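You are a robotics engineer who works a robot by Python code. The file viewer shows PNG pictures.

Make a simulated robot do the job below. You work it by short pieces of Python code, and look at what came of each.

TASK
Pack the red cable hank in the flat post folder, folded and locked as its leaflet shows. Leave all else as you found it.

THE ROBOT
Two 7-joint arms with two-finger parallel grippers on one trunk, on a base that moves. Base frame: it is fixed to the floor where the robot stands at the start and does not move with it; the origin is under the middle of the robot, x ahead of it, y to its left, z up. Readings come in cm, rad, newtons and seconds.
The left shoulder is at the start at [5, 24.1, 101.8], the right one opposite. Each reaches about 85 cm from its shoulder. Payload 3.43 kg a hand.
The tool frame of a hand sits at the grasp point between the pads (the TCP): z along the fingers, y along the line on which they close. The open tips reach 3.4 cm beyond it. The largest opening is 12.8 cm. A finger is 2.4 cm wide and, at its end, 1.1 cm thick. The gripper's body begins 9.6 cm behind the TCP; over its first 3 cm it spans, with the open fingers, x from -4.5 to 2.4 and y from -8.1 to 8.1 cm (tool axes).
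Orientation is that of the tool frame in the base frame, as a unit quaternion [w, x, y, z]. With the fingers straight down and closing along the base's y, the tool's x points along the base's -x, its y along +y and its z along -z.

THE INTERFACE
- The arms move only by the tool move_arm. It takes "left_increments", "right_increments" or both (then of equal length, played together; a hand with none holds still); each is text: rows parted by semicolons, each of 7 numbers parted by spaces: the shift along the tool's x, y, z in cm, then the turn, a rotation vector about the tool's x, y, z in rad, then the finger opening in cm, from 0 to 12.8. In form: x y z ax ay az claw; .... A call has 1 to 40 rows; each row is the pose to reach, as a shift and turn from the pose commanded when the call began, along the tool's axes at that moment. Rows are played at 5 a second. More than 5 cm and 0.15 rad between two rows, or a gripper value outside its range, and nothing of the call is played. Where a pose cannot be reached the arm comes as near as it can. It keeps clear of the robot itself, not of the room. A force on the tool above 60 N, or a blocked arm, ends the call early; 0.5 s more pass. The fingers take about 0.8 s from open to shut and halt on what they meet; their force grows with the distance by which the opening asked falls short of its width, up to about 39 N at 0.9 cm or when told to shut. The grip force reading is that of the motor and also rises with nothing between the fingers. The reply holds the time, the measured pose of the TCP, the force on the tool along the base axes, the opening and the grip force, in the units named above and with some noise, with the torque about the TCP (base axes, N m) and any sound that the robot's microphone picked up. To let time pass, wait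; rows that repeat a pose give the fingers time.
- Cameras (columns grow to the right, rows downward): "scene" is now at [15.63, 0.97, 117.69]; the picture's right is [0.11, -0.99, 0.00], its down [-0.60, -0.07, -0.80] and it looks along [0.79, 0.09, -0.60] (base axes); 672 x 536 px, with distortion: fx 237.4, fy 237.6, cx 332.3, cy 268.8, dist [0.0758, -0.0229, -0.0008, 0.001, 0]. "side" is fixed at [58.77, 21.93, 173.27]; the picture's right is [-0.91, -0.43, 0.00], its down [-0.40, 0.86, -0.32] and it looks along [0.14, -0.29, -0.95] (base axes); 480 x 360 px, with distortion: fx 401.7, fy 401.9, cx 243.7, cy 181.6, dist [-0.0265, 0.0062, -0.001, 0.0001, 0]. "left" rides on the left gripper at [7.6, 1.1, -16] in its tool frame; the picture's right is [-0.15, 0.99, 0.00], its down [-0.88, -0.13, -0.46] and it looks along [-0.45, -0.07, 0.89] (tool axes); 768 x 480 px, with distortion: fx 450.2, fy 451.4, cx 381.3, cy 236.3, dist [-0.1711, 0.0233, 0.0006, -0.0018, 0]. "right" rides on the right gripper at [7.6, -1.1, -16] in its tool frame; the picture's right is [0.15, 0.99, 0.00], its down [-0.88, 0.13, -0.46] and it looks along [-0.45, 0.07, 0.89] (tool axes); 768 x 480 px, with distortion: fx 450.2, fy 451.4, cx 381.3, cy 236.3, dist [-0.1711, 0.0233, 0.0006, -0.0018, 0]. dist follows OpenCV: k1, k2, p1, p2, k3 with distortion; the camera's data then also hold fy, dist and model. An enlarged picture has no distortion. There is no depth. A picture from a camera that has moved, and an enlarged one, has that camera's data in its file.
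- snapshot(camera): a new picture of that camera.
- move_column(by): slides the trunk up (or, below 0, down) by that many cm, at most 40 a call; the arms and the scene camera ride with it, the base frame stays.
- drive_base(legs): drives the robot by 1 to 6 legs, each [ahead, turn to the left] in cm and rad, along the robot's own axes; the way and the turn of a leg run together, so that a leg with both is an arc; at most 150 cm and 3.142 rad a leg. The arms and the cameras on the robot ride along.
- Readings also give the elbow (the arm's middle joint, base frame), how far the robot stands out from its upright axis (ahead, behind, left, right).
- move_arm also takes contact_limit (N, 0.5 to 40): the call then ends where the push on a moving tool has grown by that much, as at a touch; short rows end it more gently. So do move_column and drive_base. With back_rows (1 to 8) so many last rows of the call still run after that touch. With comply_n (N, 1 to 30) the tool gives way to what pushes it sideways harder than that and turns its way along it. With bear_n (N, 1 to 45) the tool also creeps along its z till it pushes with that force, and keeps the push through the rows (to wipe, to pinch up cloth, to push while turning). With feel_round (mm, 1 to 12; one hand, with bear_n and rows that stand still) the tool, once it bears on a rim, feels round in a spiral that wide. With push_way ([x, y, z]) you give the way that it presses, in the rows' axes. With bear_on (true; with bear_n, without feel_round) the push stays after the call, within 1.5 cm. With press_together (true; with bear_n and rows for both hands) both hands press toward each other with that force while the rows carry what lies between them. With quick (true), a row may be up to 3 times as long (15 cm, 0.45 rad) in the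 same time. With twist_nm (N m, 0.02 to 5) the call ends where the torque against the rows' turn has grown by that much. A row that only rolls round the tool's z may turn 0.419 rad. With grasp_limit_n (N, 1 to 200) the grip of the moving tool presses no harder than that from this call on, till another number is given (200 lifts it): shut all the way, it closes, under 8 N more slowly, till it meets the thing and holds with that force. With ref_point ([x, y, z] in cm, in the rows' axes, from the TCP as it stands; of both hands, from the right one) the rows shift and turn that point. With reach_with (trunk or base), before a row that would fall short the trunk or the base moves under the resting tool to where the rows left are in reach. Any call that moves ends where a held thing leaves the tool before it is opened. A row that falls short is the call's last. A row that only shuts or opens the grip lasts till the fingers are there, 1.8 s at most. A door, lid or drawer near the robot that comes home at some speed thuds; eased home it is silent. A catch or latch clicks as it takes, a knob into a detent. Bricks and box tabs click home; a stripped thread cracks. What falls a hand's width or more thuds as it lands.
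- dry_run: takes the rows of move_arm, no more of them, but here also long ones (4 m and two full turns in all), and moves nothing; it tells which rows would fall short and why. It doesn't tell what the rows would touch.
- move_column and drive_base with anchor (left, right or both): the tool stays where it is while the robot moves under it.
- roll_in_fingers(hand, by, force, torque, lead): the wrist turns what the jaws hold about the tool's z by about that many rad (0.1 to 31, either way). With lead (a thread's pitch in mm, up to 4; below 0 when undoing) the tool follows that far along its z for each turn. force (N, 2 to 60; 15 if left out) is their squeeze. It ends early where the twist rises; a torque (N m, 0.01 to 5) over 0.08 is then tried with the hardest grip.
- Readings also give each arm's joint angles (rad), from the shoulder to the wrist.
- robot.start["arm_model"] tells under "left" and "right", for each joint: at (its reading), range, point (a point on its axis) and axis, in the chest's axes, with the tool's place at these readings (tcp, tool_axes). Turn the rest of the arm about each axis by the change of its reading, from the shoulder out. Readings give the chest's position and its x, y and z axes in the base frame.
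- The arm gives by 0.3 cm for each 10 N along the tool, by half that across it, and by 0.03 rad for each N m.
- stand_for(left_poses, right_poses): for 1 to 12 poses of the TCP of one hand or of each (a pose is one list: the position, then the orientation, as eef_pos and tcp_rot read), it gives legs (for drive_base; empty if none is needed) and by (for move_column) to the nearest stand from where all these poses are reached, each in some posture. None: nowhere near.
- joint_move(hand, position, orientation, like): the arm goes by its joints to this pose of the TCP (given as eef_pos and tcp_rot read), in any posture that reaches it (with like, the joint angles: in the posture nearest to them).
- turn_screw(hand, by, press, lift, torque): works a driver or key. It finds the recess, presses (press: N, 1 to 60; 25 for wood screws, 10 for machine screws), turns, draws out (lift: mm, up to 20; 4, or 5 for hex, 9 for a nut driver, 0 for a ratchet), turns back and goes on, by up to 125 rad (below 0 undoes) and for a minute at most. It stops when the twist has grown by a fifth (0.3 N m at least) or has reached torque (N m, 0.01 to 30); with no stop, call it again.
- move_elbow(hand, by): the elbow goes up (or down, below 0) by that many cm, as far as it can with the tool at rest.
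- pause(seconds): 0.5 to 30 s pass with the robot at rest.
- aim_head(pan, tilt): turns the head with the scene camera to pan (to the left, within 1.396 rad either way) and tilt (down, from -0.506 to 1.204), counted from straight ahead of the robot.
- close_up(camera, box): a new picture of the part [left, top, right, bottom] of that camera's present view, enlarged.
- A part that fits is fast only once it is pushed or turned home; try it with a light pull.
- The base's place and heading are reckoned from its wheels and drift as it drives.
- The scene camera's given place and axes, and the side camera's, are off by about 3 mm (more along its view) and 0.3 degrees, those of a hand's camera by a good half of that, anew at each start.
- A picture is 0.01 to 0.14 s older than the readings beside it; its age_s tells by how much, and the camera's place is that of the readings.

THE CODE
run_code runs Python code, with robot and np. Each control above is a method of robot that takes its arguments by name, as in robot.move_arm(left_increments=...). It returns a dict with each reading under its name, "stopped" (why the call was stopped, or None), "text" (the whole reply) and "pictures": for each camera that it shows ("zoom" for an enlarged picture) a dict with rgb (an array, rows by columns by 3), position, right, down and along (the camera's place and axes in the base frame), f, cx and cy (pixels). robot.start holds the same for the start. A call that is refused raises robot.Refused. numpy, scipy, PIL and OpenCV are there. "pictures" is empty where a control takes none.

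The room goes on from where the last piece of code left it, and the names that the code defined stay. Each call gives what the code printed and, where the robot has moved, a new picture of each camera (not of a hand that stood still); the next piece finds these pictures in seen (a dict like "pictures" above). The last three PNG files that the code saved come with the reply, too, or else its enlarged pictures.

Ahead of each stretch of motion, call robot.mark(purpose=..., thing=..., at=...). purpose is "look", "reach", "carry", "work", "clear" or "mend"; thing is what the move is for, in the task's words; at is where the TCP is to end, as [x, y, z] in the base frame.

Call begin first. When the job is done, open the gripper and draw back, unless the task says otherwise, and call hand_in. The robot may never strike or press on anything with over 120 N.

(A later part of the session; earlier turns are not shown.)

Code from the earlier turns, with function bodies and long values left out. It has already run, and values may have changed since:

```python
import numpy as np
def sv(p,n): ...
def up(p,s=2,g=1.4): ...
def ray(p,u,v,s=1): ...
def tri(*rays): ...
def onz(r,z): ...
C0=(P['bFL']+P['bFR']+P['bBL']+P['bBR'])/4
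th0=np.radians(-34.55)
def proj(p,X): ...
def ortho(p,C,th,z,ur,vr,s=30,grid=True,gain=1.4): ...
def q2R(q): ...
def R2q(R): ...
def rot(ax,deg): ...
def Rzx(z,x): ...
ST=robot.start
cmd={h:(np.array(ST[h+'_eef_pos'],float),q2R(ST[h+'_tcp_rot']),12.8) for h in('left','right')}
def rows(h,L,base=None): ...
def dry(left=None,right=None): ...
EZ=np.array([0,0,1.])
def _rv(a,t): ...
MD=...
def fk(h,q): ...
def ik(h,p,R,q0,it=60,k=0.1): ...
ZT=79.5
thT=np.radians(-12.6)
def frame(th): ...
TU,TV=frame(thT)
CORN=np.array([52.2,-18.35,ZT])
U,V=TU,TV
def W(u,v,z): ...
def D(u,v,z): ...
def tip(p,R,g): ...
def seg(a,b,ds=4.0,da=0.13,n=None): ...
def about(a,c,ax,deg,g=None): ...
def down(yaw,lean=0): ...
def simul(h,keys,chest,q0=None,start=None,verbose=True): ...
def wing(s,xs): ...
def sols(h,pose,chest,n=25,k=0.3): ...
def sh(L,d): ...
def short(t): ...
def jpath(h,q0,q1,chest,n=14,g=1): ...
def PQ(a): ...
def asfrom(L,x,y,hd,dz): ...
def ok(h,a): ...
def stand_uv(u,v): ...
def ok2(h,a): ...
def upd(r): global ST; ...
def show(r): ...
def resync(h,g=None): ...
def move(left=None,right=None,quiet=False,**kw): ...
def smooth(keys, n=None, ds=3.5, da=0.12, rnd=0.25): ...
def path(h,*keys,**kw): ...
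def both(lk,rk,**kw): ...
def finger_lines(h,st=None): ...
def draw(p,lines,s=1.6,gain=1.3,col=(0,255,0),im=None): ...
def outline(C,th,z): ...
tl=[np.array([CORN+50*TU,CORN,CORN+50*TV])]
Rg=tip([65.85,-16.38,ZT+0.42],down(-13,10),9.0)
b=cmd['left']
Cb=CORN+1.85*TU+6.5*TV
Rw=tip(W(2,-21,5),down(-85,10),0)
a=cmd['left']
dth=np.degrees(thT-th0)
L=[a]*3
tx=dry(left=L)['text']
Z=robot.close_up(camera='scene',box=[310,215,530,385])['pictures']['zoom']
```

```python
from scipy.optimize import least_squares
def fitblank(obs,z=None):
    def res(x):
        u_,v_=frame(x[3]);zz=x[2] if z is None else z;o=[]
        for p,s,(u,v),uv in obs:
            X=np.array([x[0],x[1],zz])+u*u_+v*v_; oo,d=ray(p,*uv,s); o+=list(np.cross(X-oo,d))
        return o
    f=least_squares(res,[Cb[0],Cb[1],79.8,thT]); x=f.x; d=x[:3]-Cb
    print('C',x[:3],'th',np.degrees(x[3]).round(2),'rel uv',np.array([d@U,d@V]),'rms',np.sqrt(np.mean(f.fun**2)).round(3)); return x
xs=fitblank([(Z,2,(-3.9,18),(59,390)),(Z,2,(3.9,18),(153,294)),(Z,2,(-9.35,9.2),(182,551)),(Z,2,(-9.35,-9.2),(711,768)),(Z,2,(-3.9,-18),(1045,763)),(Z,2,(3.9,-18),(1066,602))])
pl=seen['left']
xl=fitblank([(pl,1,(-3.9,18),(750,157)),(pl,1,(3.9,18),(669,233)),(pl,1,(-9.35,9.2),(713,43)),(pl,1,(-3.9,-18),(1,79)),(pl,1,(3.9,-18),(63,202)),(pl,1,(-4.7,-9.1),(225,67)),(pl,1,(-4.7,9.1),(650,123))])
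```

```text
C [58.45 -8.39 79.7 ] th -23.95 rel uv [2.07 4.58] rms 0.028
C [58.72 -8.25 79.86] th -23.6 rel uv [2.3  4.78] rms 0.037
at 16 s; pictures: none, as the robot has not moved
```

```python
Cn=(xs[:3]+xl[:3])/2; thn=(xs[3]+xl[3])/2
def drag(Cn,thn,frac,n=12,f=8):
    a=cmd['left']; dth=np.degrees(thT-thn); L=[a]
    for t in np.arange(1,n+1)/n:
        s=frac*(t-0.4*np.sin(2*np.pi*t)/(2*np.pi))
        p,R,g=about(a,Cn,EZ,dth*s); d=(Cb-Cn)*s; d[2]=0; L.append((p+d,R,g))
    robot.mark(purpose='work',thing='post folder',at=[float(x) for x in L[-1][0]])
    r=move(left=L,bear_n=f,push_way=[float(x) for x in a[1].T@(-EZ)]); cmd['left']=(cmd['left'][0],L[-1][1],8)
cmd['left']=(cmd['left'][0],L[-1][1],8)
Cb=CORN+1.85*TU+6.9*TV
drag(Cn,thn,0.65)
Z=robot.close_up(camera='scene',box=[310,215,530,385])['pictures']['zoom']
sv(draw(Z,[outline(Cb,thT,79.76)]+tl,2),'a.png')
```

```text
t 18.8 stopped None chest [0.02, 0.02, 101.82]
left tip uvz [ 1.62 -0.81  1.37] z [ 0.49  0.13 -0.86] x [-0.83 -0.22 -0.51] F [2.01 2.91 7.3 ] T [ 0.06 -0.14 -0.06] w 7.93 gf 0.1 q [ 1.7  -0.23 -1.66  1.12 -1.93  1.43 -1.71]
right tip uvz [  2.22 -21.31   5.17] z [ 0.05 -0.17 -0.98] x [-0.3   0.94 -0.17] F [-0.43  0.11 -1.  ] T [ 0.   -0.01 -0.01] w 6.85 gf 14.7 q [ 1.78  0.79 -1.59  1.42 -1.59  1.81 -1.05]
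   left joints allow a turn about the tool's z of : [1.222, -4.363]
at 19 s; pictures: scene, left, side, a.png
```

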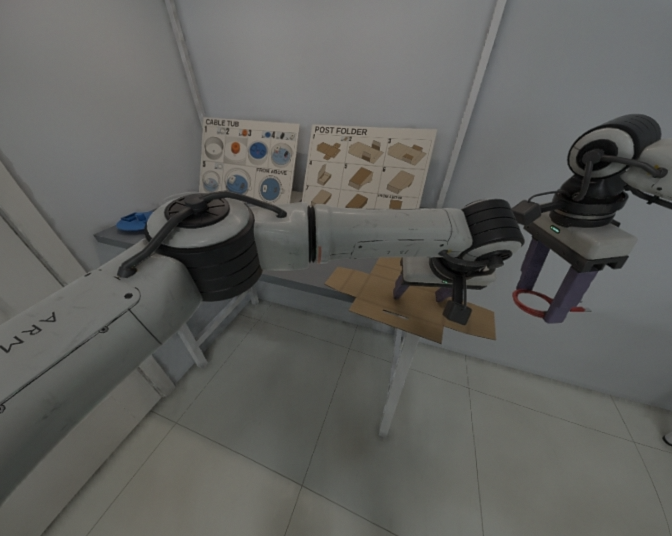

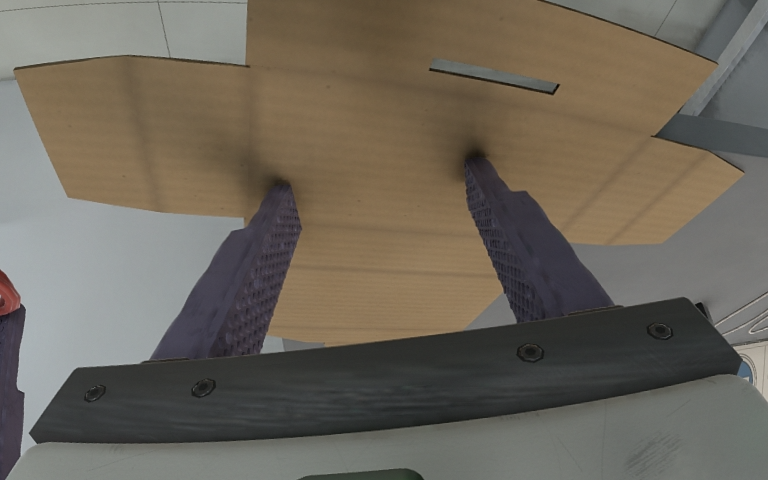

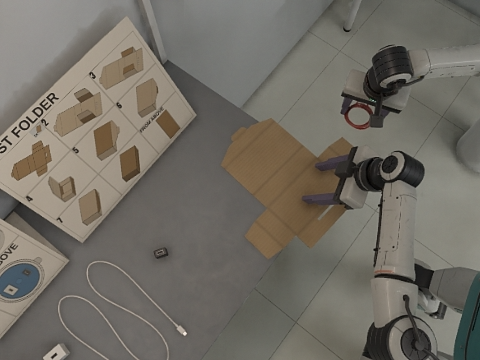

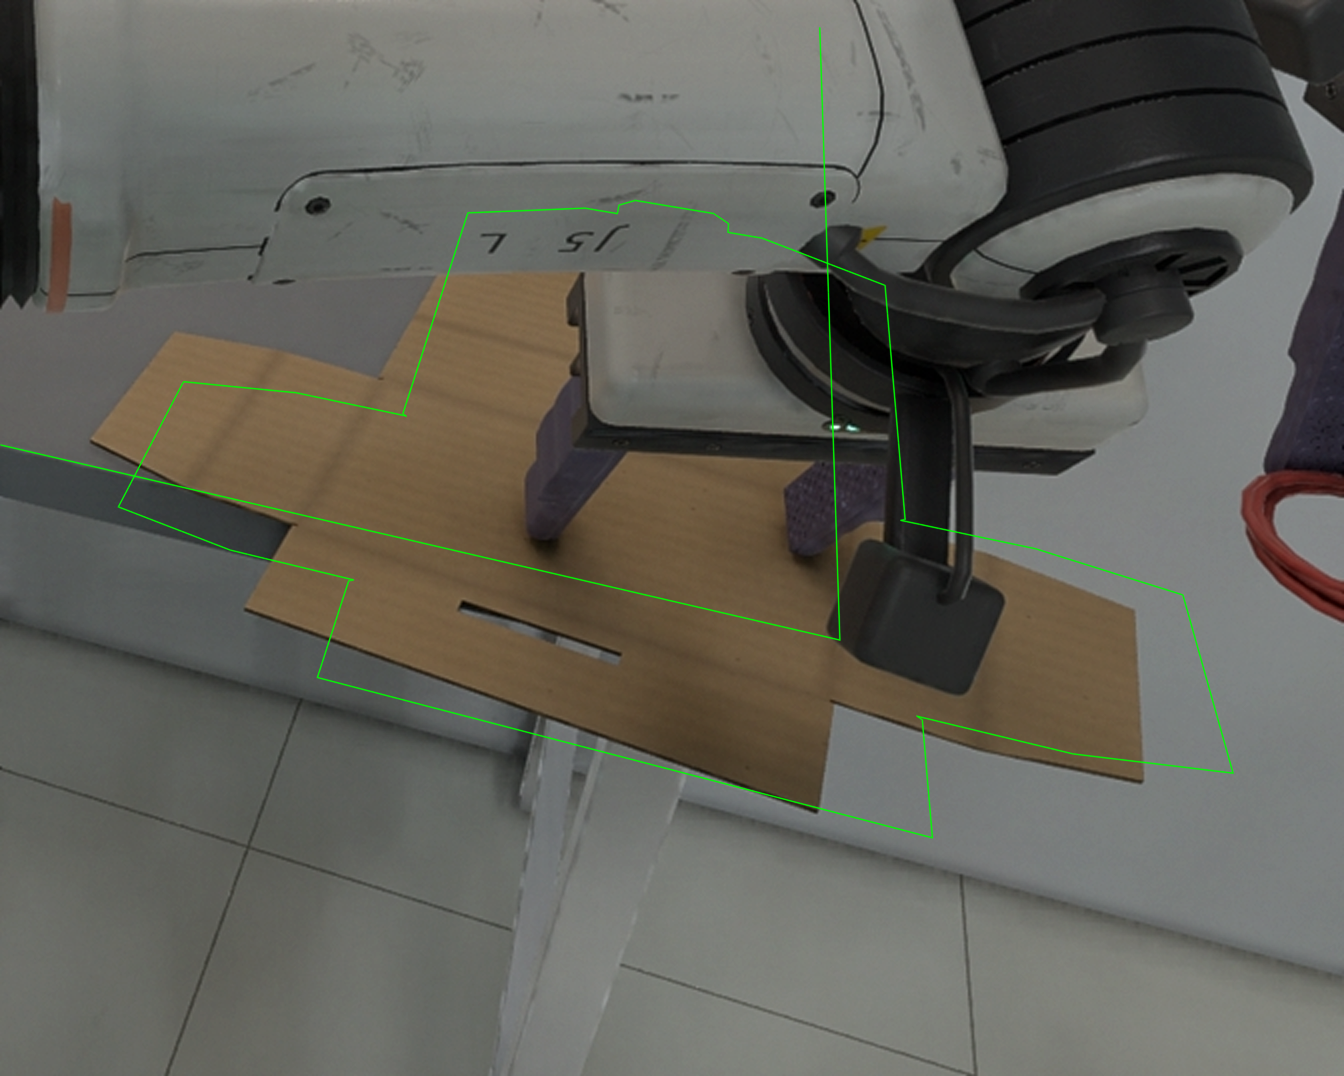

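```python
xs=fitblank([(Z,2,(-3.9,18),(91,439)),(Z,2,(3.9,18),(174,333)),(Z,2,(-9.35,9.2),(246,608)),(Z,2,(-9.35,-9.2),(818,809)),(Z,2,(-3.9,-18),(1144,780)),(Z,2,(3.9,-18),(1134,609))])
a=cmd['left']; zc=(a[0]+3.4*a[1][:,2])[2]-ZT
b=tip(W(4.6,4.5,zc+0.05),down(-17,30),10)
robot.mark(purpose='mend',thing='post folder',at=[float(x) for x in b[0]])
m=seg(a,b,n=5); m=[(a[0]+[0,0,0.6],a[1],8)]+[(p+[0,0,dz],R,g) for (p,R,g),dz in zip(m,(0.8,0.9,0.9,0.8,0.5))]+[b]
move(left=m)
drag(xs[:3]+[0.12,0.07,0],xs[3]+0.003,1.25,n=14,f=6)
Z=robot.close_up(camera='scene',box=[310,215,530,385])['pictures']['zoom']
sv(draw(Z,[outline(Cb,thT,79.76)]+tl,2),'a.png')
```

```text
C [ 56.95 -10.33  79.68] th -19.48 rel uv [1.03 1.96] rms 0.023
t 20.5 stopped None chest [0.02, -0.01, 101.83]
left tip uvz [4.46 4.25 1.13] z [ 0.5  -0.04 -0.86] x [-0.86  0.07 -0.5 ] F [-0.9   0.82  7.5 ] T [ 0.03 -0.   -0.04] w 9.98 gf 0.1 q [ 1.67  0.02 -1.64  1.26 -1.89  1.23 -2.13]
right tip uvz [  2.21 -21.29   5.16] z [ 0.05 -0.16 -0.99] x [-0.3   0.94 -0.17] F [-0.69 -0.56  0.9 ] T [0.01 0.   0.03] w 6.85 gf 14.9 q [ 1.78  0.79 -1.59  1.42 -1.59  1.81 -1.05]
   left joints allow a turn about the tool's z of : [0.873, -5.585]
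t 23.9 stopped None chest [0.04, -0.01, 101.81]
left tip uvz [2.64 2.31 1.29] z [ 0.5   0.03 -0.86] x [-0.86 -0.06 -0.51] F [0.83 1.31 5.9 ] T [ 0.07 -0.04 -0.04] w 9.97 gf 0.1 q [ 1.69 -0.06 -1.66  1.26 -1.92  1.32 -1.9 ]
right tip uvz [  2.22 -21.29   5.12] z [ 0.05 -0.16 -0.99] x [-0.3   0.94 -0.17] F [ 0.38 -0.32 -0.1 ] T [ 0.   -0.02 -0.02] w 6.85 gf 14.6 q [ 1.78  0.79 -1.59  1.42 -1.59  1.81 -1.05]
   left joints allow a turn about the tool's z of : [1.047, -5.236]
at 24 s; pictures: scene, left, side, a.png
```

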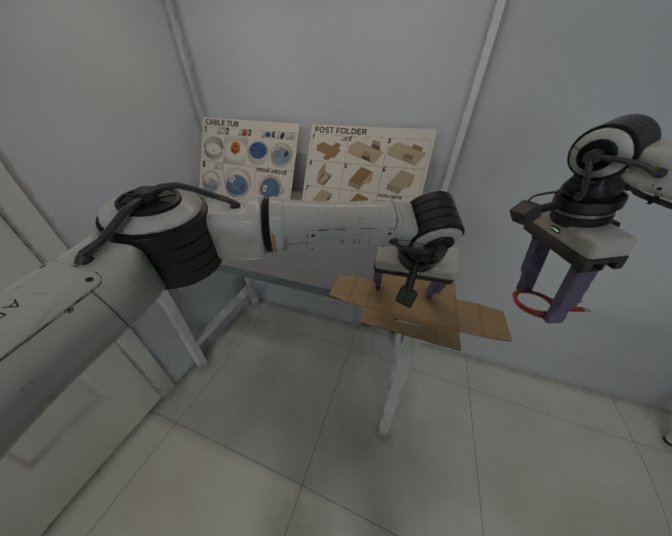

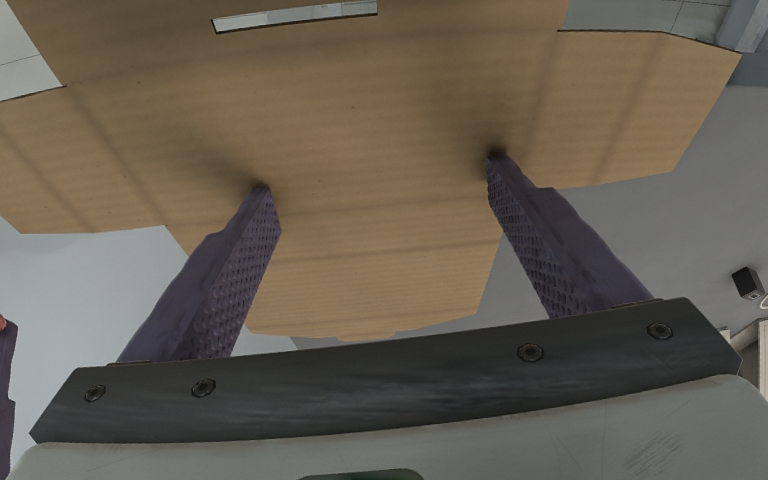

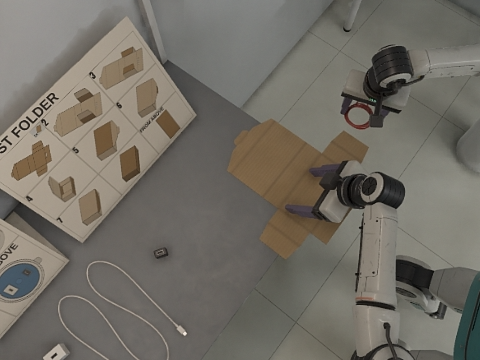

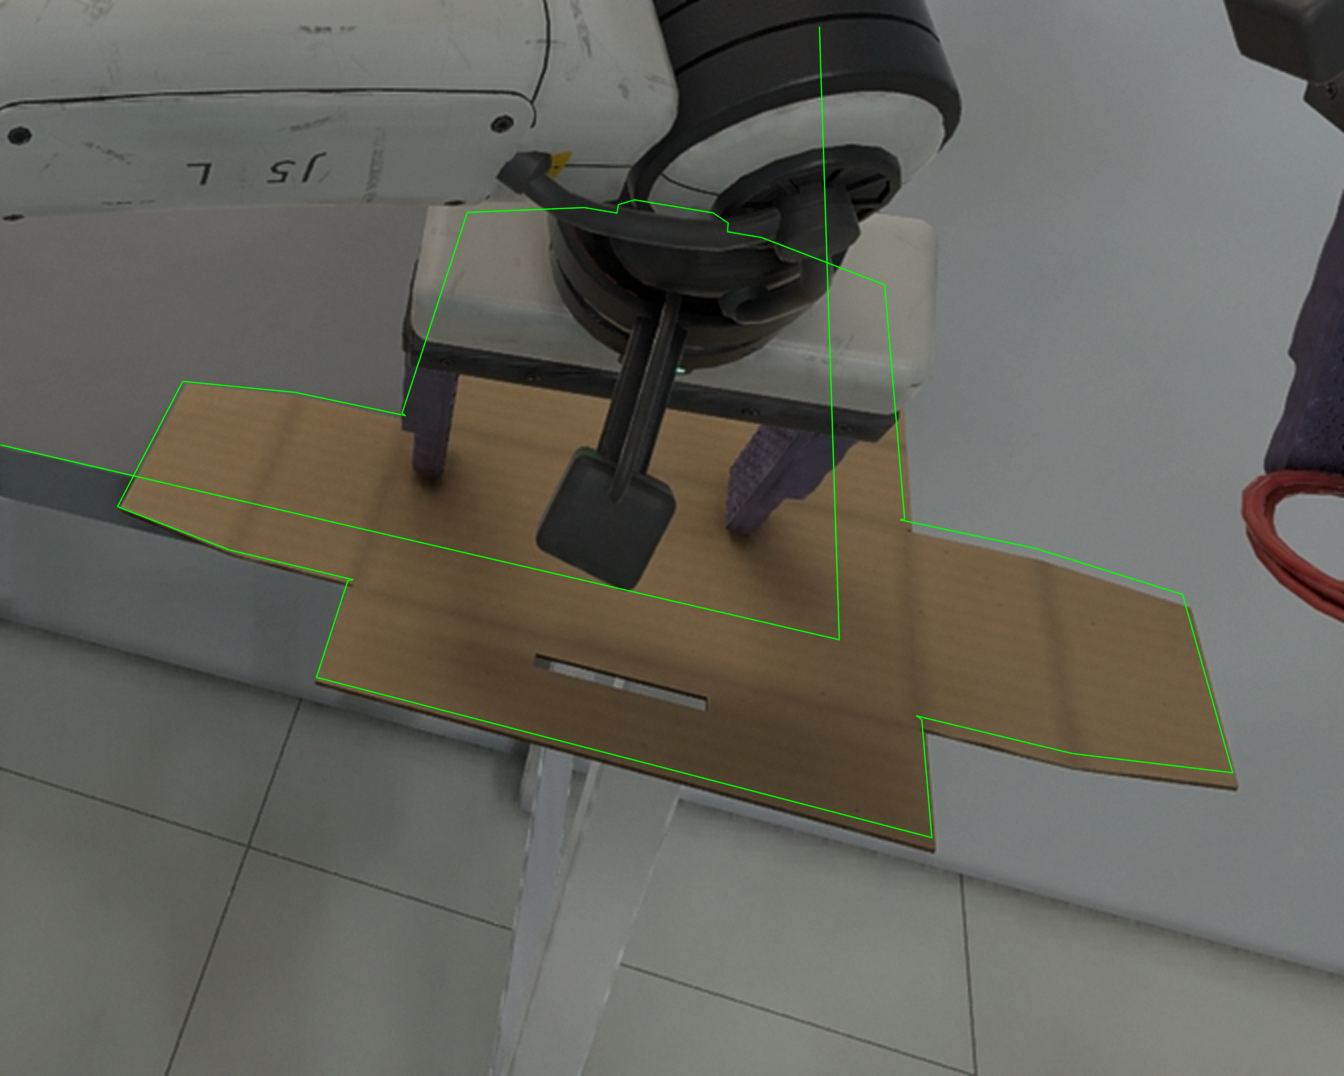

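```python
xs=fitblank([(Z,2,(-3.9,18),(120,508)),(Z,2,(3.9,18),(186,383)),(Z,2,(-9.35,9.2),(316,682)),(Z,2,(-9.35,-9.2),(936,849)),(Z,2,(-3.9,-18),(1238,787)),(Z,2,(3.9,-18),(1190,608))])
pl=seen['left']
xl=fitblank([(pl,1,(-3.9,18),(741,55)),(pl,1,(3.9,18),(673,172)),(pl,1,(3.9,-18),(21,233)),(pl,1,(4.7,-9.1),(165,225)),(pl,1,(-4.7,-9.1),(63,87)),(pl,1,(-4.7,9.1),(560,31))])
Cb=(xs[:3]+xl[:3])/2; Cb[2]=ZT; thb=(xs[3]+xl[3])/2; U,V=frame(thb); yb=np.degrees(thb)
print('corner',(CORN-Cb)@U,(CORN-Cb)@V)
a=cmd['left']
L1=(a[0]+D(-0.5,0.5,3),a[1],9); L2=tip(W(-10,22,8),down(yb-10,45),2.2)
R1=tip(W(0.3,1.0,4),down(yb-90,10),0); R2=tip(W(0.3,2.6,2.0),down(yb-90,10),0)
Lm=path('left',L1,L2); Rm=[cmd['right']]*3+path('right',R1,R2,ds=3)
tx=dry(left=Lm,right=Rm)['text']; print(tx)
if tx.startswith('every'):
    robot.mark(purpose='carry',thing='red cable hank',at=[float(x) for x in R2[0]-[0,0,0.9]])
    move(left=Lm,right=Rm)
```

```text
C [ 55.22 -12.12  79.71] th -13.31 rel uv [-0.26 -0.16] rms 0.026
C [ 55.56 -12.04  80.07] th -13.12 rel uv [ 0.06 -0.01] rms 0.045
corner -1.6724446076096715 -6.8337730859567
REFUSED give rows for one hand, or as many for the one as for the other
at 24 s; pictures: none, as the robot has not moved
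```

```python
def dry(left=None,right=None):
    kw={}; n=max(len(left or []),len(right or []))
    for h,L in(('left',left),('right',right)):
        if L: kw[h+'_increments']=rows(h,list(L)+[L[-1]]*(n-len(L)))
    try: return robot.dry_run(**kw)
    except robot.Refused as e: return {'text':'REFUSED '+str(e)}
def go(purpose,thing,left=None,right=None,at=None,**kw):
    tx=dry(left,right)['text']
    if not tx.startswith('every'): raise RuntimeError(tx)
    if purpose: robot.mark(purpose=purpose,thing=thing,at=[float(x) for x in (at if at is not None else (right or left)[-1][0])])
    return move(left,right,**kw)
go('carry','red cable hank',Lm,Rm,at=R2[0]-[0,0,0.9])
go(None,None,right=seg(R2,(R2[0]-[0,0,1.1],R2[1],0),n=6),contact_limit=2.5)
Z=robot.close_up(camera='scene',box=[310,215,530,385])['pictures']['zoom']
sv(draw(Z,[outline(Cb,thb,79.8)],2),'a.png')
```

```text
t 27.0 stopped None chest [0.07, -0.02, 101.82]
left tip uvz [-9.9  22.03  7.57] z [ 0.7  -0.12 -0.7 ] x [-0.69  0.12 -0.71] F [-0.64 -0.35 -0.1 ] T [ 0.01 -0.02  0.02] w 2.16 gf 0.1 q [ 1.78  0.93 -1.63  2.29 -2.09  1.14 -2.04]
right tip uvz [0.33 2.83 2.  ] z [ 0.   -0.17 -0.98] x [-0.01  0.98 -0.17] F [-0.34  0.13 -0.1 ] T [ 0.02 -0.03 -0.01] w 6.85 gf 14.6 q [ 1.7   0.11 -1.58  0.94 -1.56  1.8  -0.53]
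   left joints allow a turn about the tool's z of : [1.047, -5.76]
   right joints allow a turn about the tool's z of : [3.491, -2.443]
t 28.5 stopped None chest [0.08, -0.02, 101.81]
left tip uvz [-9.9  22.02  7.56] z [ 0.7  -0.12 -0.7 ] x [-0.69  0.12 -0.71] F [-0.77  0.23 -0.4 ] T [-0.02  0.05  0.01] w 2.16 gf 0.1 q [ 1.78  0.93 -1.63  2.29 -2.09  1.14 -2.04]
right tip uvz [0.41 2.5  0.93] z [ 0.   -0.17 -0.98] x [-0.01  0.98 -0.17] F [ 0.56 -0.18 -0.3 ] T [ 0.01 -0.01  0.01] w 6.85 gf 14.3 q [ 1.68  0.13 -1.59  0.96 -1.57  1.78 -0.52]
   right joints allow a turn about the tool's z of : [3.491, -2.443]
at 29 s; pictures: scene, right, left, side, a.png
```

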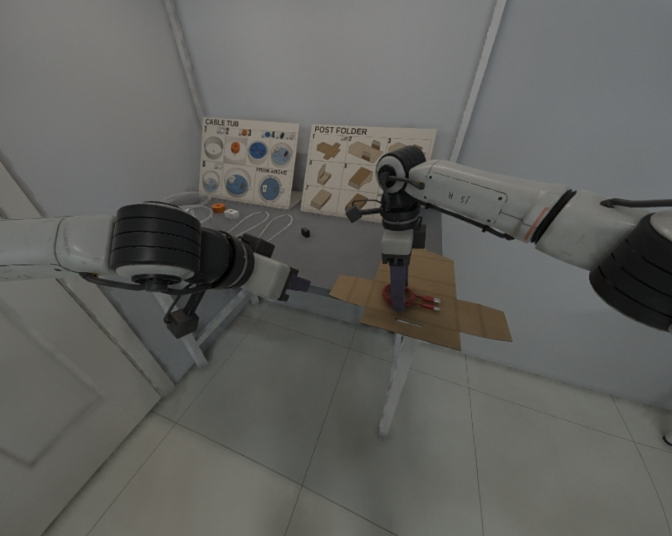

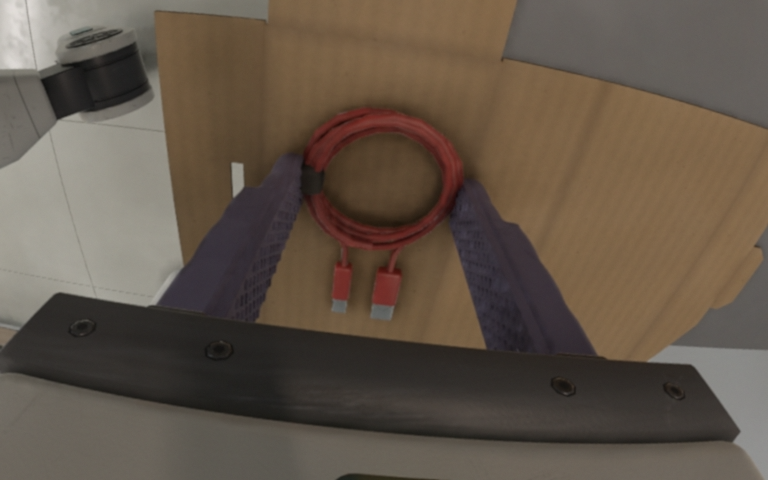

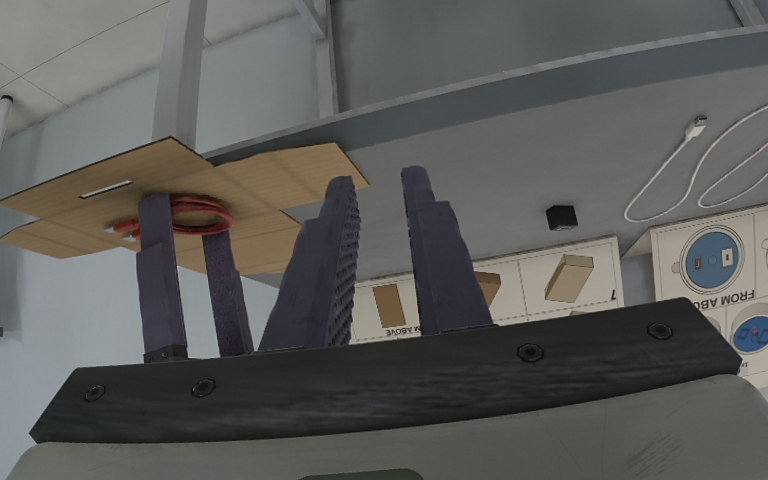

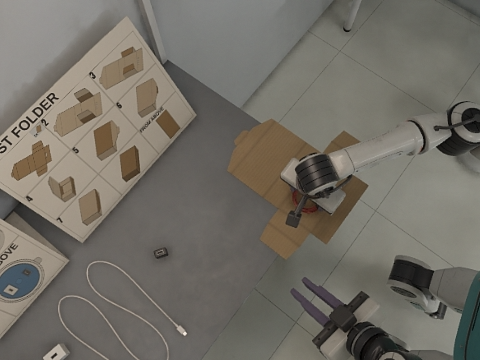

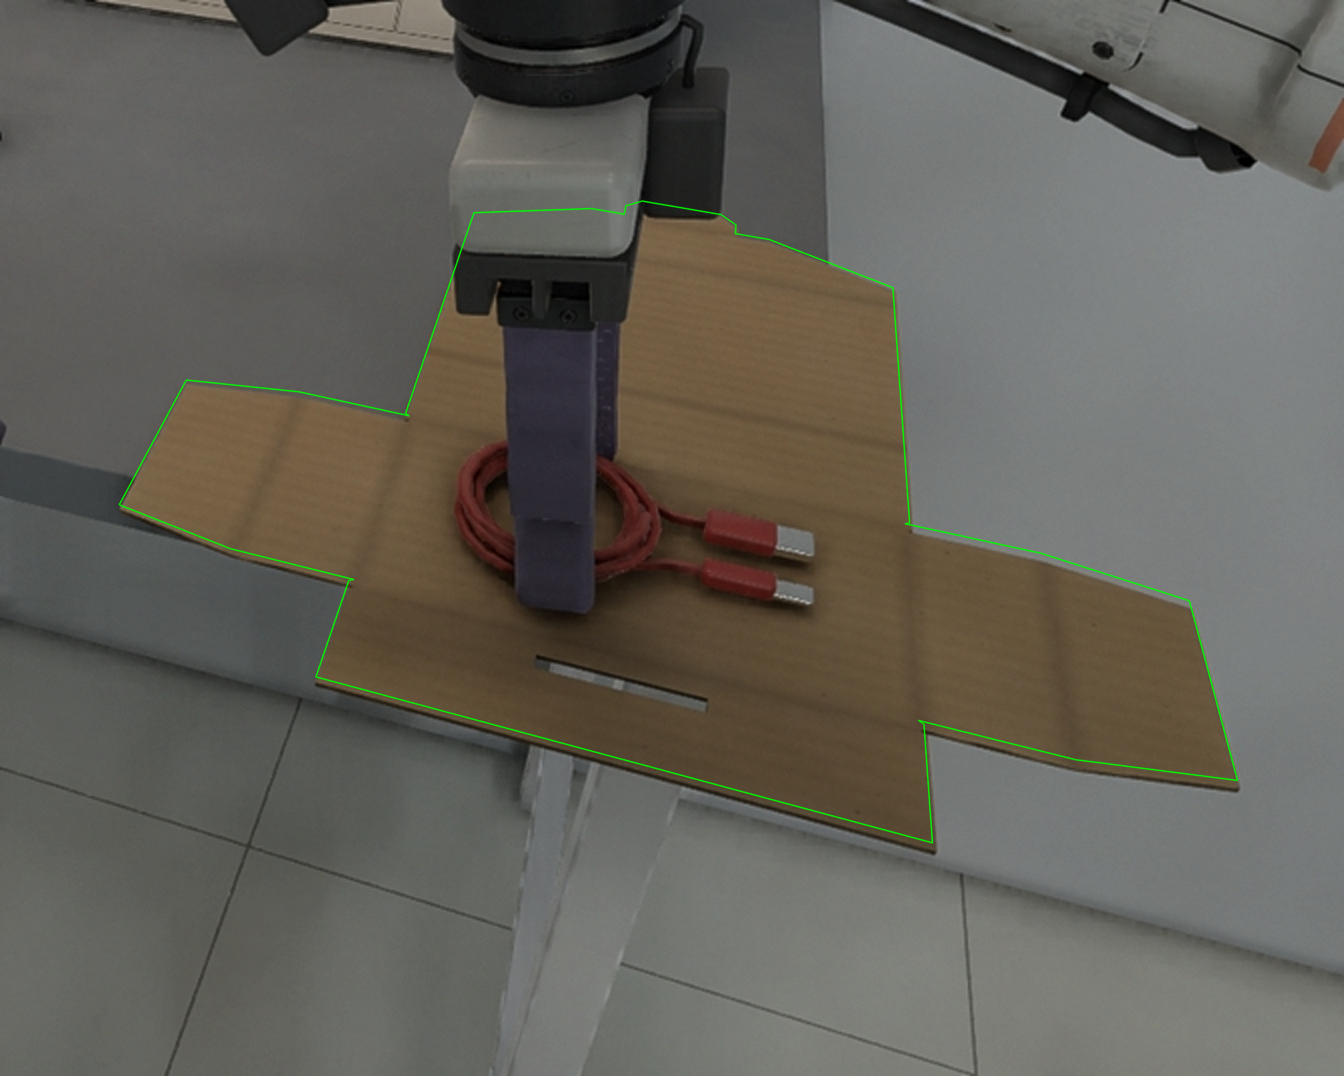

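```python
a=cmd['right']; b=tip(W(0.3,0,0.85),down(yb-90,0),7.8)
go('work','post folder',right=[(a[0],a[1],7.8)]+seg((a[0],a[1],7.8),b,n=4))
r=move(right=[b]*5,bear_n=8,bear_on=True); cmd['right']=(cmd['right'][0],b[1],7.8)
def uvz(p): d=np.asarray(p)-Cb; return np.stack([d@U,d@V,d@EZ],-1)
def tipof(a): return uvz(a[0]+3.4*a[1][:,2])
ch=np.array(ST['chest position'])
Lpre=tip(W(-8,15.9,0.3),Rzx(U,V),2.2)
for seed in ([0.13,0.39,-0.92,1.93,-1.1,-0.76,-0.17],[0.5,0.6,-1.3,2,-1.0,-1.2,0.1]):
    q,e,ps=ik('left',Lpre[0]-ch,Lpre[1],seed,k=0); print(q,e,ps[3]+ch)
    print(np.array([tipof(x) for x in jpath('left',ST['left_joint angles'],q,ch,10)]).T)
```

```text
t 30.2 stopped None chest [0.07, -0.01, 101.83]
left tip uvz [-9.91 22.04  7.55] z [ 0.7  -0.12 -0.7 ] x [-0.69  0.12 -0.71] F [ 0.22 -0.05  0.3 ] T [ 0.02 -0.04  0.01] w 2.16 gf 0.0 q [ 1.78  0.93 -1.63  2.29 -2.09  1.14 -2.04]
right tip uvz [ 0.38 -0.    1.06] z [ 0.  0. -1.] x [-0.  1.  0.] F [-0.41  0.01  0.7 ] T [-0.03 -0.02  0.  ] w 7.78 gf 0.1 q [ 1.67  0.37 -1.54  1.22 -1.51  1.66 -0.49]
   right joints allow a turn about the tool's z of : [3.491, -2.443]
t 31.4 stopped None chest [0.02, -0.01, 101.83]
left tip uvz [-9.95 22.01  7.57] z [ 0.7  -0.12 -0.7 ] x [-0.69  0.12 -0.71] F [0.37 0.19 0.9 ] T [-0.01 -0.    0.04] w 2.16 gf 0.0 q [ 1.78  0.93 -1.63  2.29 -2.09  1.14 -2.04]
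right tip uvz [0.3  0.11 0.75] z [ 0.  0. -1.] x [-0.  1.  0.] F [-0.19 -1.38  7.9 ] T [-0.1   0.02  0.  ] w 7.78 gf 0.1 q [ 1.66  0.37 -1.54  1.21 -1.51  1.66 -0.49]
   left_mean force : [0.08, -0.03, -0.16]
   right_mean force : [-0.36, -0.83, 5.68]
   right_still pressing with : 8
   right joints allow a turn about the tool's z of : [3.491, -2.443]
[ 0.11  0.46 -0.91  2.16 -0.94 -0.85 -0.36] 2.6596010514514707e-14 [ 9.5  36.46 73.68]
[[-12.74 -16.23 -19.16 -20.61 -20.06 -17.61 -13.91 -10.15  -7.72  -8.  ]
 [ 13.11   5.25  -0.9   -4.76  -6.01  -4.67  -1.08   4.12  10.08  15.9 ]
 [  4.42   4.02   6.13   9.89  14.01  17.04  17.69  15.1    9.1    0.3 ]]
[ 0.52  0.63 -1.35  2.16 -0.9  -1.16 -0.07] 1.3346496358945002e-14 [18.5  40.76 79.34]
[[-12.55 -15.68 -18.16 -19.19 -18.42 -16.03 -12.69  -9.48  -7.56  -8.  ]
 [ 13.66   6.38   0.75  -2.74  -3.84  -2.63   0.56   5.18  10.53  15.9 ]
 [  4.58   4.21   6.13   9.43  12.9   15.29  15.52  13.     7.73   0.3 ]]
at 31 s; pictures: scene, right, side
```

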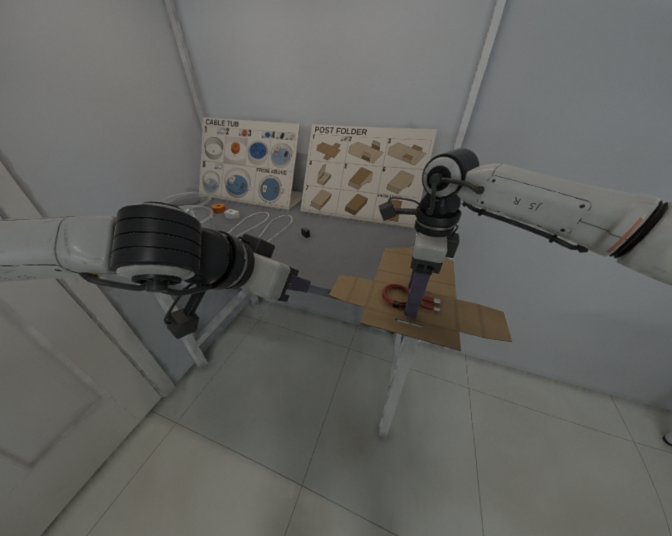

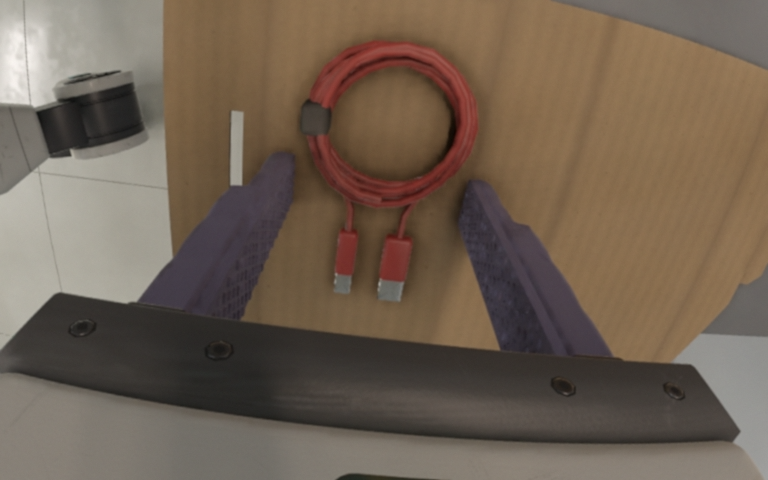

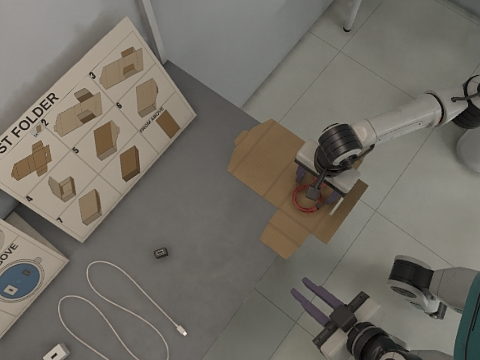

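```python
from scipy.optimize import minimize
def via(h,q0,q1,ch,umax=-9,wmin=22,wq=4,extra=None):
    q0=np.array(q0);q1=np.array(q1);m=MD[h]
    def cost(qm):
        Q=np.vstack([np.linspace(q0,qm,7),np.linspace(qm,q1,7)[1:]]);X=[];pen=0
        for q in Q:
            x,R,ps,_=fk(h,q);X.append(x);t=uvz(x+ch+3.4*R[:,2])
            pen+=(max(0,t[0]-umax)**2 if extra is None else extra(t,R))+(max(0,wmin-ps[5][0])**2 if abs(ps[5][1])<28 else 0)
        return np.linalg.norm(np.diff(X,axis=0),axis=1).sum()+wq*2*(np.sum((qm-q0)**2)+np.sum((qm-q1)**2))+pen
    r=minimize(cost,(q0+q1)/2,bounds=[(a+0.15,b-0.15) for a,b in m['rg']],method='L-BFGS-B'); return r.x
def showj(h,qs,ch):
    for a,b in zip(qs,qs[1:]):
        print(np.array(b)); J=jpath(h,a,b,ch,8); print(np.array([np.r_[tipof(x),x[1][:,2]@U,x[1][:,2]@V,x[1][2,2],x[0]-23.6*x[1][:,2]] for x in J]).T)
q1,e,ps=ik('left',Lpre[0]-ch,Lpre[1],[0.3,0.5,-1.1,2.1,-0.94,-1.0,-0.2],k=0)
qm=via('left',ST['left_joint angles'],q1,ch,umax=-8)
showj('left',[ST['left_joint angles'],qm,q1],ch)
```

```text
[ 0.93  1.13 -1.35  2.13 -1.6  -0.03 -1.13]
[[-10.71 -11.56 -12.19 -12.45 -12.3  -11.76 -10.91  -9.92]
 [ 18.74  15.92  13.67  12.14  11.46  11.73  12.99  15.21]
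 [  5.27   3.84   3.19   3.14   3.46   3.89   4.2    4.21]
 [  0.64   0.59   0.56   0.54   0.56   0.59   0.65   0.72]
 [ -0.28  -0.42  -0.54  -0.64  -0.71  -0.74  -0.73  -0.68]
 [ -0.72  -0.69  -0.63  -0.54  -0.44  -0.33  -0.23  -0.14]
 [ 34.12  34.85  35.38  35.7   35.79  35.64  35.25  34.61]
 [ 19.88  20.79  21.77  22.8   23.88  25.01  26.19  27.41]
 [104.09 101.91  99.62  97.25  94.81  92.34  89.86  87.4 ]]
[ 0.29  0.56 -1.1   2.16 -0.93 -1.   -0.22]
[[-9.84 -9.54 -9.04 -8.41 -7.8  -7.39 -7.39 -8.  ]
 [12.78 11.39 10.94 11.27 12.18 13.41 14.73 15.9 ]
 [ 5.99  7.51  8.51  8.76  8.1   6.44  3.8   0.3 ]
 [ 0.73  0.75  0.8   0.85  0.9   0.95  0.99  1.  ]
 [-0.69 -0.65 -0.58 -0.48 -0.36 -0.24 -0.11  0.  ]
 [-0.01  0.1   0.18  0.23  0.24  0.2   0.12 -0.  ]
 [33.85 32.88 31.76 30.5  29.16 27.76 26.34 24.95]
 [25.14 22.91 20.76 18.68 16.69 14.81 13.04 11.4 ]
 [85.83 84.4  83.14 82.07 81.21 80.54 80.08 79.8 ]]
at 31 s; pictures: none, as the robot has not moved
```

```python
def jmove(h,q,pose=None,quiet=False):
    if pose is None:
        x,R,_,_=fk(h,q); pose=(x+np.array(ST['chest position']),R,cmd[h][2])
    r=robot.joint_move(hand=h,position=[float(v) for v in pose[0]],orientation=R2q(pose[1]),like=[float(v) for v in q]); upd(r)
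    cmd[h]=(pose[0],pose[1],cmd[h][2])
    if not quiet or r['stopped']: show(r)
    if r['stopped']: resync(h); raise RuntimeError(r['stopped'])
    return r
robot.mark(purpose='reach',thing='left side wall of the post folder',at=[float(x) for x in Lpre[0]])
jmove('left',qm); jmove('left',q1,Lpre)
```

```text
t 33.7 stopped None chest [-0.01, 0.01, 101.85]
left tip uvz [-9.86 15.25  4.08] z [ 0.72 -0.68 -0.14] x [-0.39 -0.55  0.74] F [-0.01 -0.41 -0.2 ] T [-0.01  0.02  0.  ] w 2.16 gf 0.0 q [ 0.94  1.13 -1.37  2.13 -1.5  -0.04 -1.22]
right tip uvz [0.3  0.11 0.75] z [ 0.  0. -1.] x [-0.  1.  0.] F [0.61 0.04 7.5 ] T [-0.08 -0.01  0.  ] w 7.78 gf 0.0 q [ 1.66  0.37 -1.54  1.21 -1.51  1.65 -0.49]
   right_still pressing with : 8
t 36.3 stopped None chest [-0.05, 0.04, 101.73]
left tip uvz [-8.09 15.95  0.36] z [ 1.  0. -0.] x [-0.  1. -0.] F [ 0.32  0.38 -0.2 ] T [ 0.   -0.02  0.03] w 2.16 gf 0.1 q [ 0.91  0.64 -1.75  2.16 -0.79 -1.41  0.14]
right tip uvz [0.29 0.12 0.75] z [ 0.  0. -1.] x [-0.  1.  0.] F [ 0.66 -1.08  7.5 ] T [-0.07  0.04 -0.05] w 7.78 gf 0.0 q [ 1.66  0.37 -1.54  1.21 -1.51  1.66 -0.49]
   right_still pressing with : 8
at 36 s; pictures: scene, left, side
```

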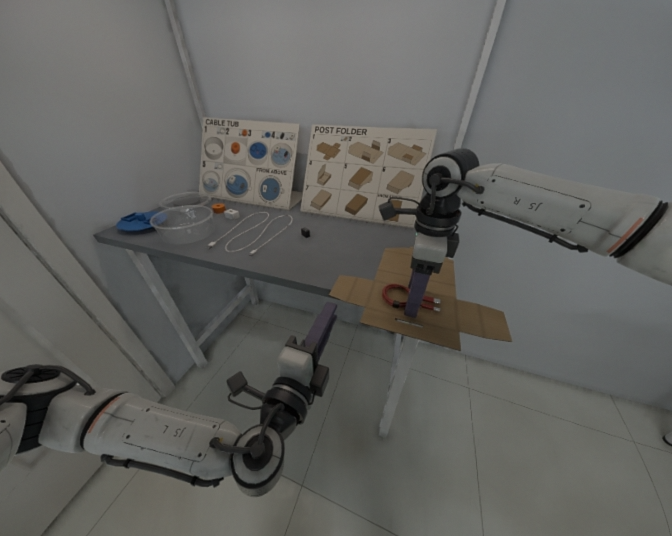

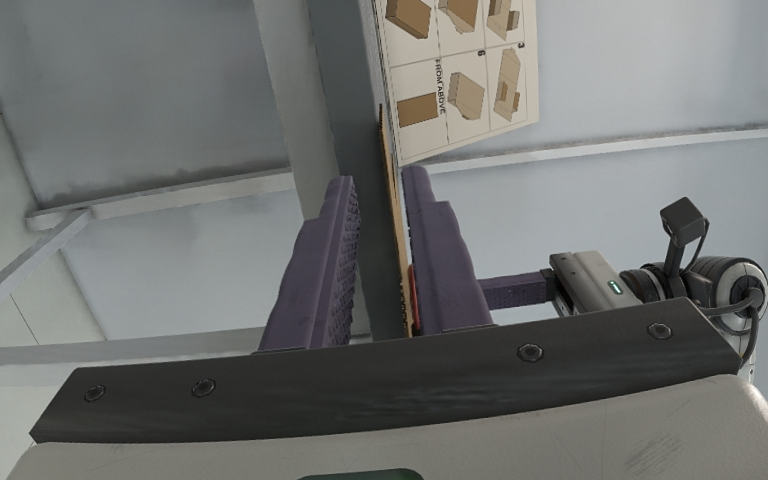

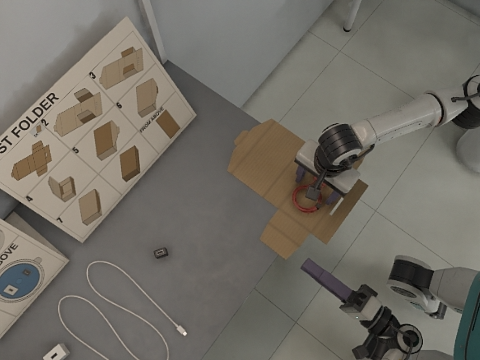

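```python
ZL=robot.close_up(camera='left',box=[240,85,520,260])['pictures']['zoom']
sv(draw(ZL,[outline(Cb,thb,79.8)]+finger_lines('left'),1.8,1.8),'a.png')
Z=robot.close_up(camera='scene',box=[290,255,410,351])['pictures']['zoom']
sv(draw(Z,[outline(Cb,thb,79.8)]+tl+finger_lines('left'),2,1.6),'b.png')
print(uvz(ZL['position']),ST['left_elbow'])
def arc(a,c,ax,d0,d1,step=7,g=None):
    n=max(1,int(np.ceil(abs(d1-d0)/step))); return [about(a,c,ax,d0+(d1-d0)*t,g) for t in np.arange(1,n+1)/n]
Lg=tip(W(-2.5,15.9,0.3),Rzx(U,V),0.3)
print(dry(left=[Lg]+arc(Lg,W(0,9.05,0.3),U,0,135))['text'])
```

```text
[-27.36  23.44   1.48] [25.54, 40.89, 85.32]
every row is in reach
at 36 s; pictures: scene, side, a.png, b.png
```

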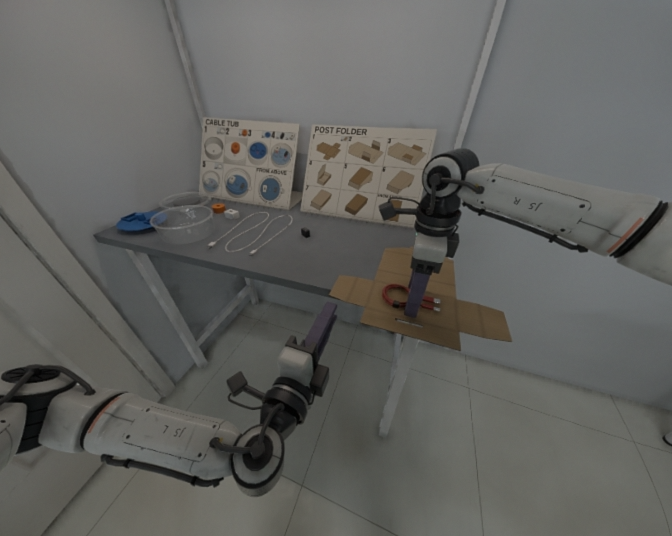

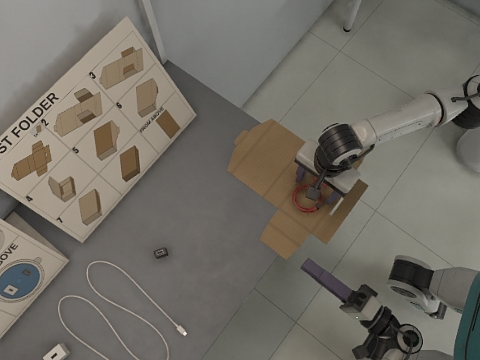

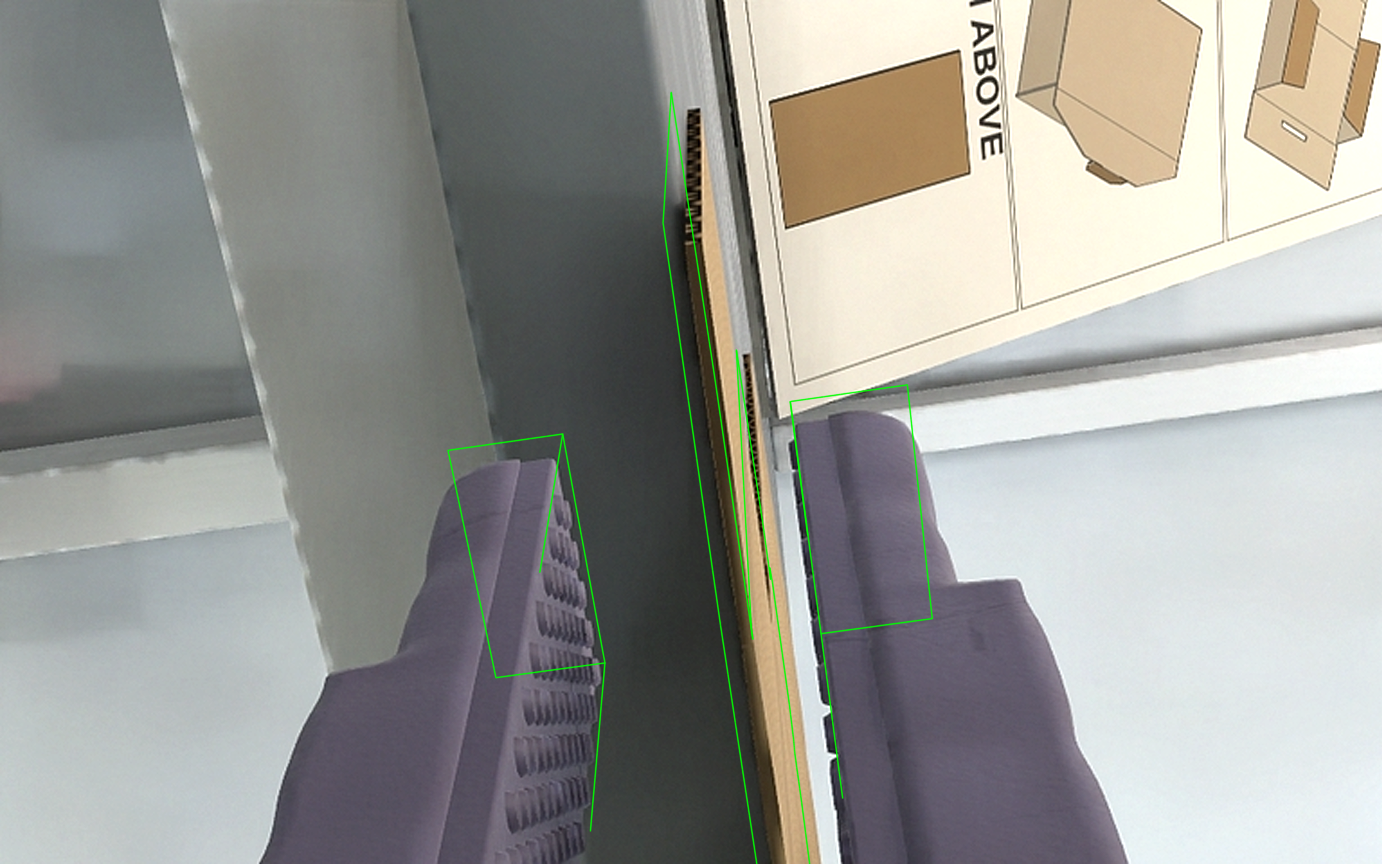

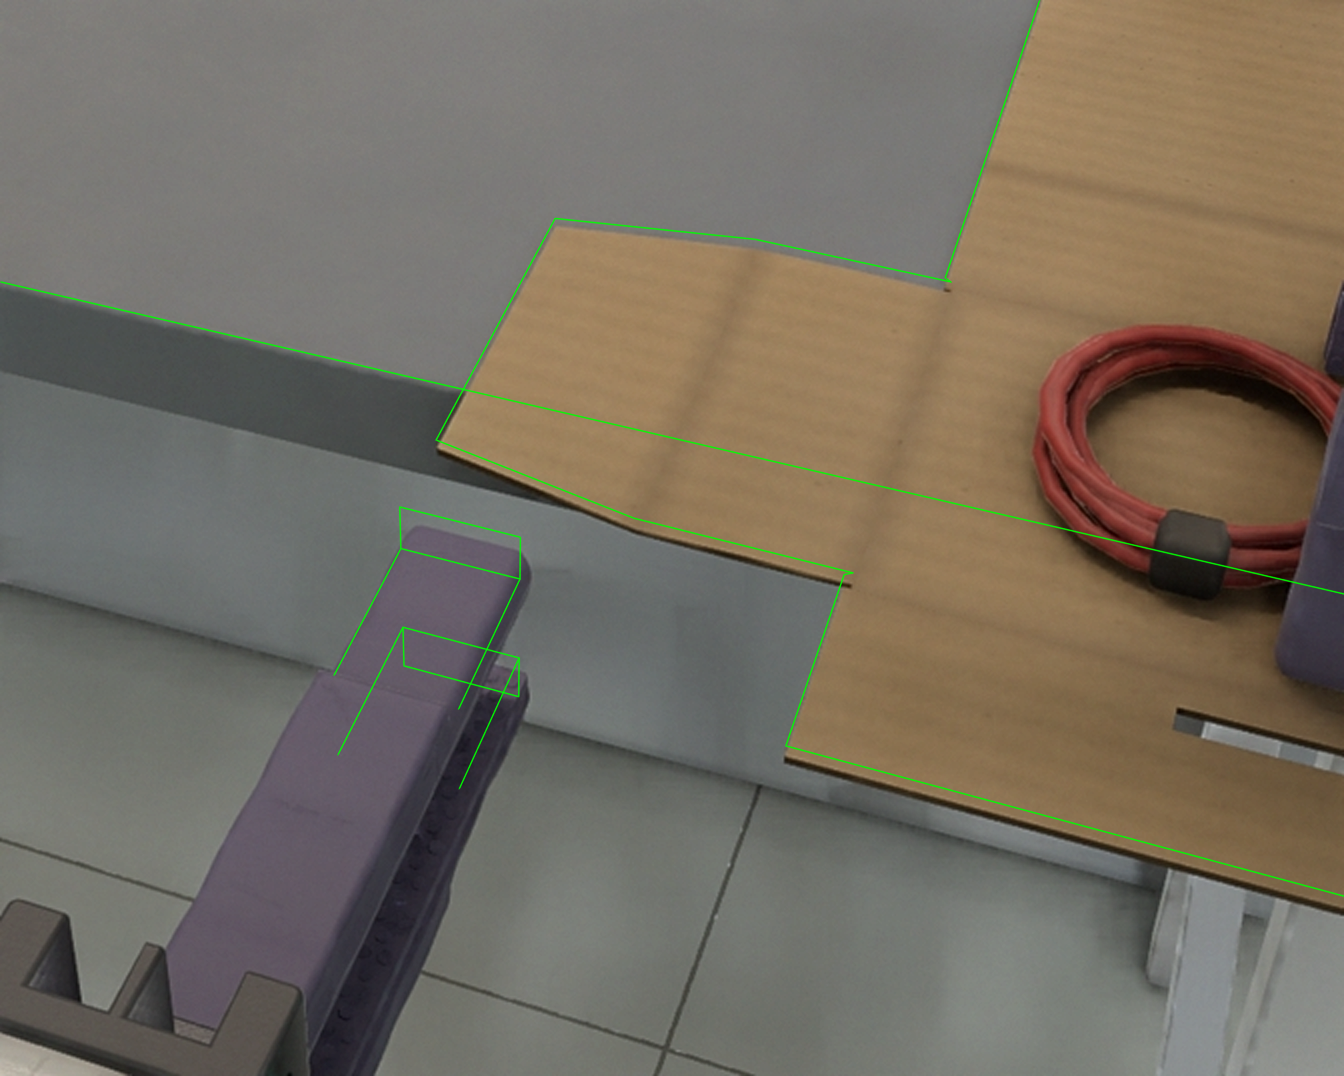

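```python
ZT=80.0; Cb[2]=ZT; CORN[2]=ZT
pr=robot.snapshot(camera='right')['pictures']['right']
def creases(z=0.17):
    L=[np.array([W(u,-9.2,z),W(u,9.2,z)]) for u in(-4.8,4.8,9.45,19.3)]+[np.array([W(-4.7,v,z),W(4.7,v,z)]) for v in(-13.5,-9.05,9.05,13.5)]
    L.append(np.array([W(u,v,z) for u,v in[(-5.65,2.7),(-6.25,2.7),(-6.25,-2.7),(-5.65,-2.7),(-5.65,2.7)]])); return L
ZR=robot.close_up(camera='right',box=[120,0,640,325])['pictures']['zoom']
sv(draw(ZR,[outline(Cb,thb,80.17)]+creases()+finger_lines('right'),2,1.7),'a.png')
Z=robot.close_up(camera='scene',box=[320,230,520,360])['pictures']['zoom']
sv(ortho(Z,xs[:3],xs[3],xs[2],(-11,11),(-19,19),s=40,gain=1.8),'b.png')
```

```text
at 36 s; pictures: a.png, b.png
```

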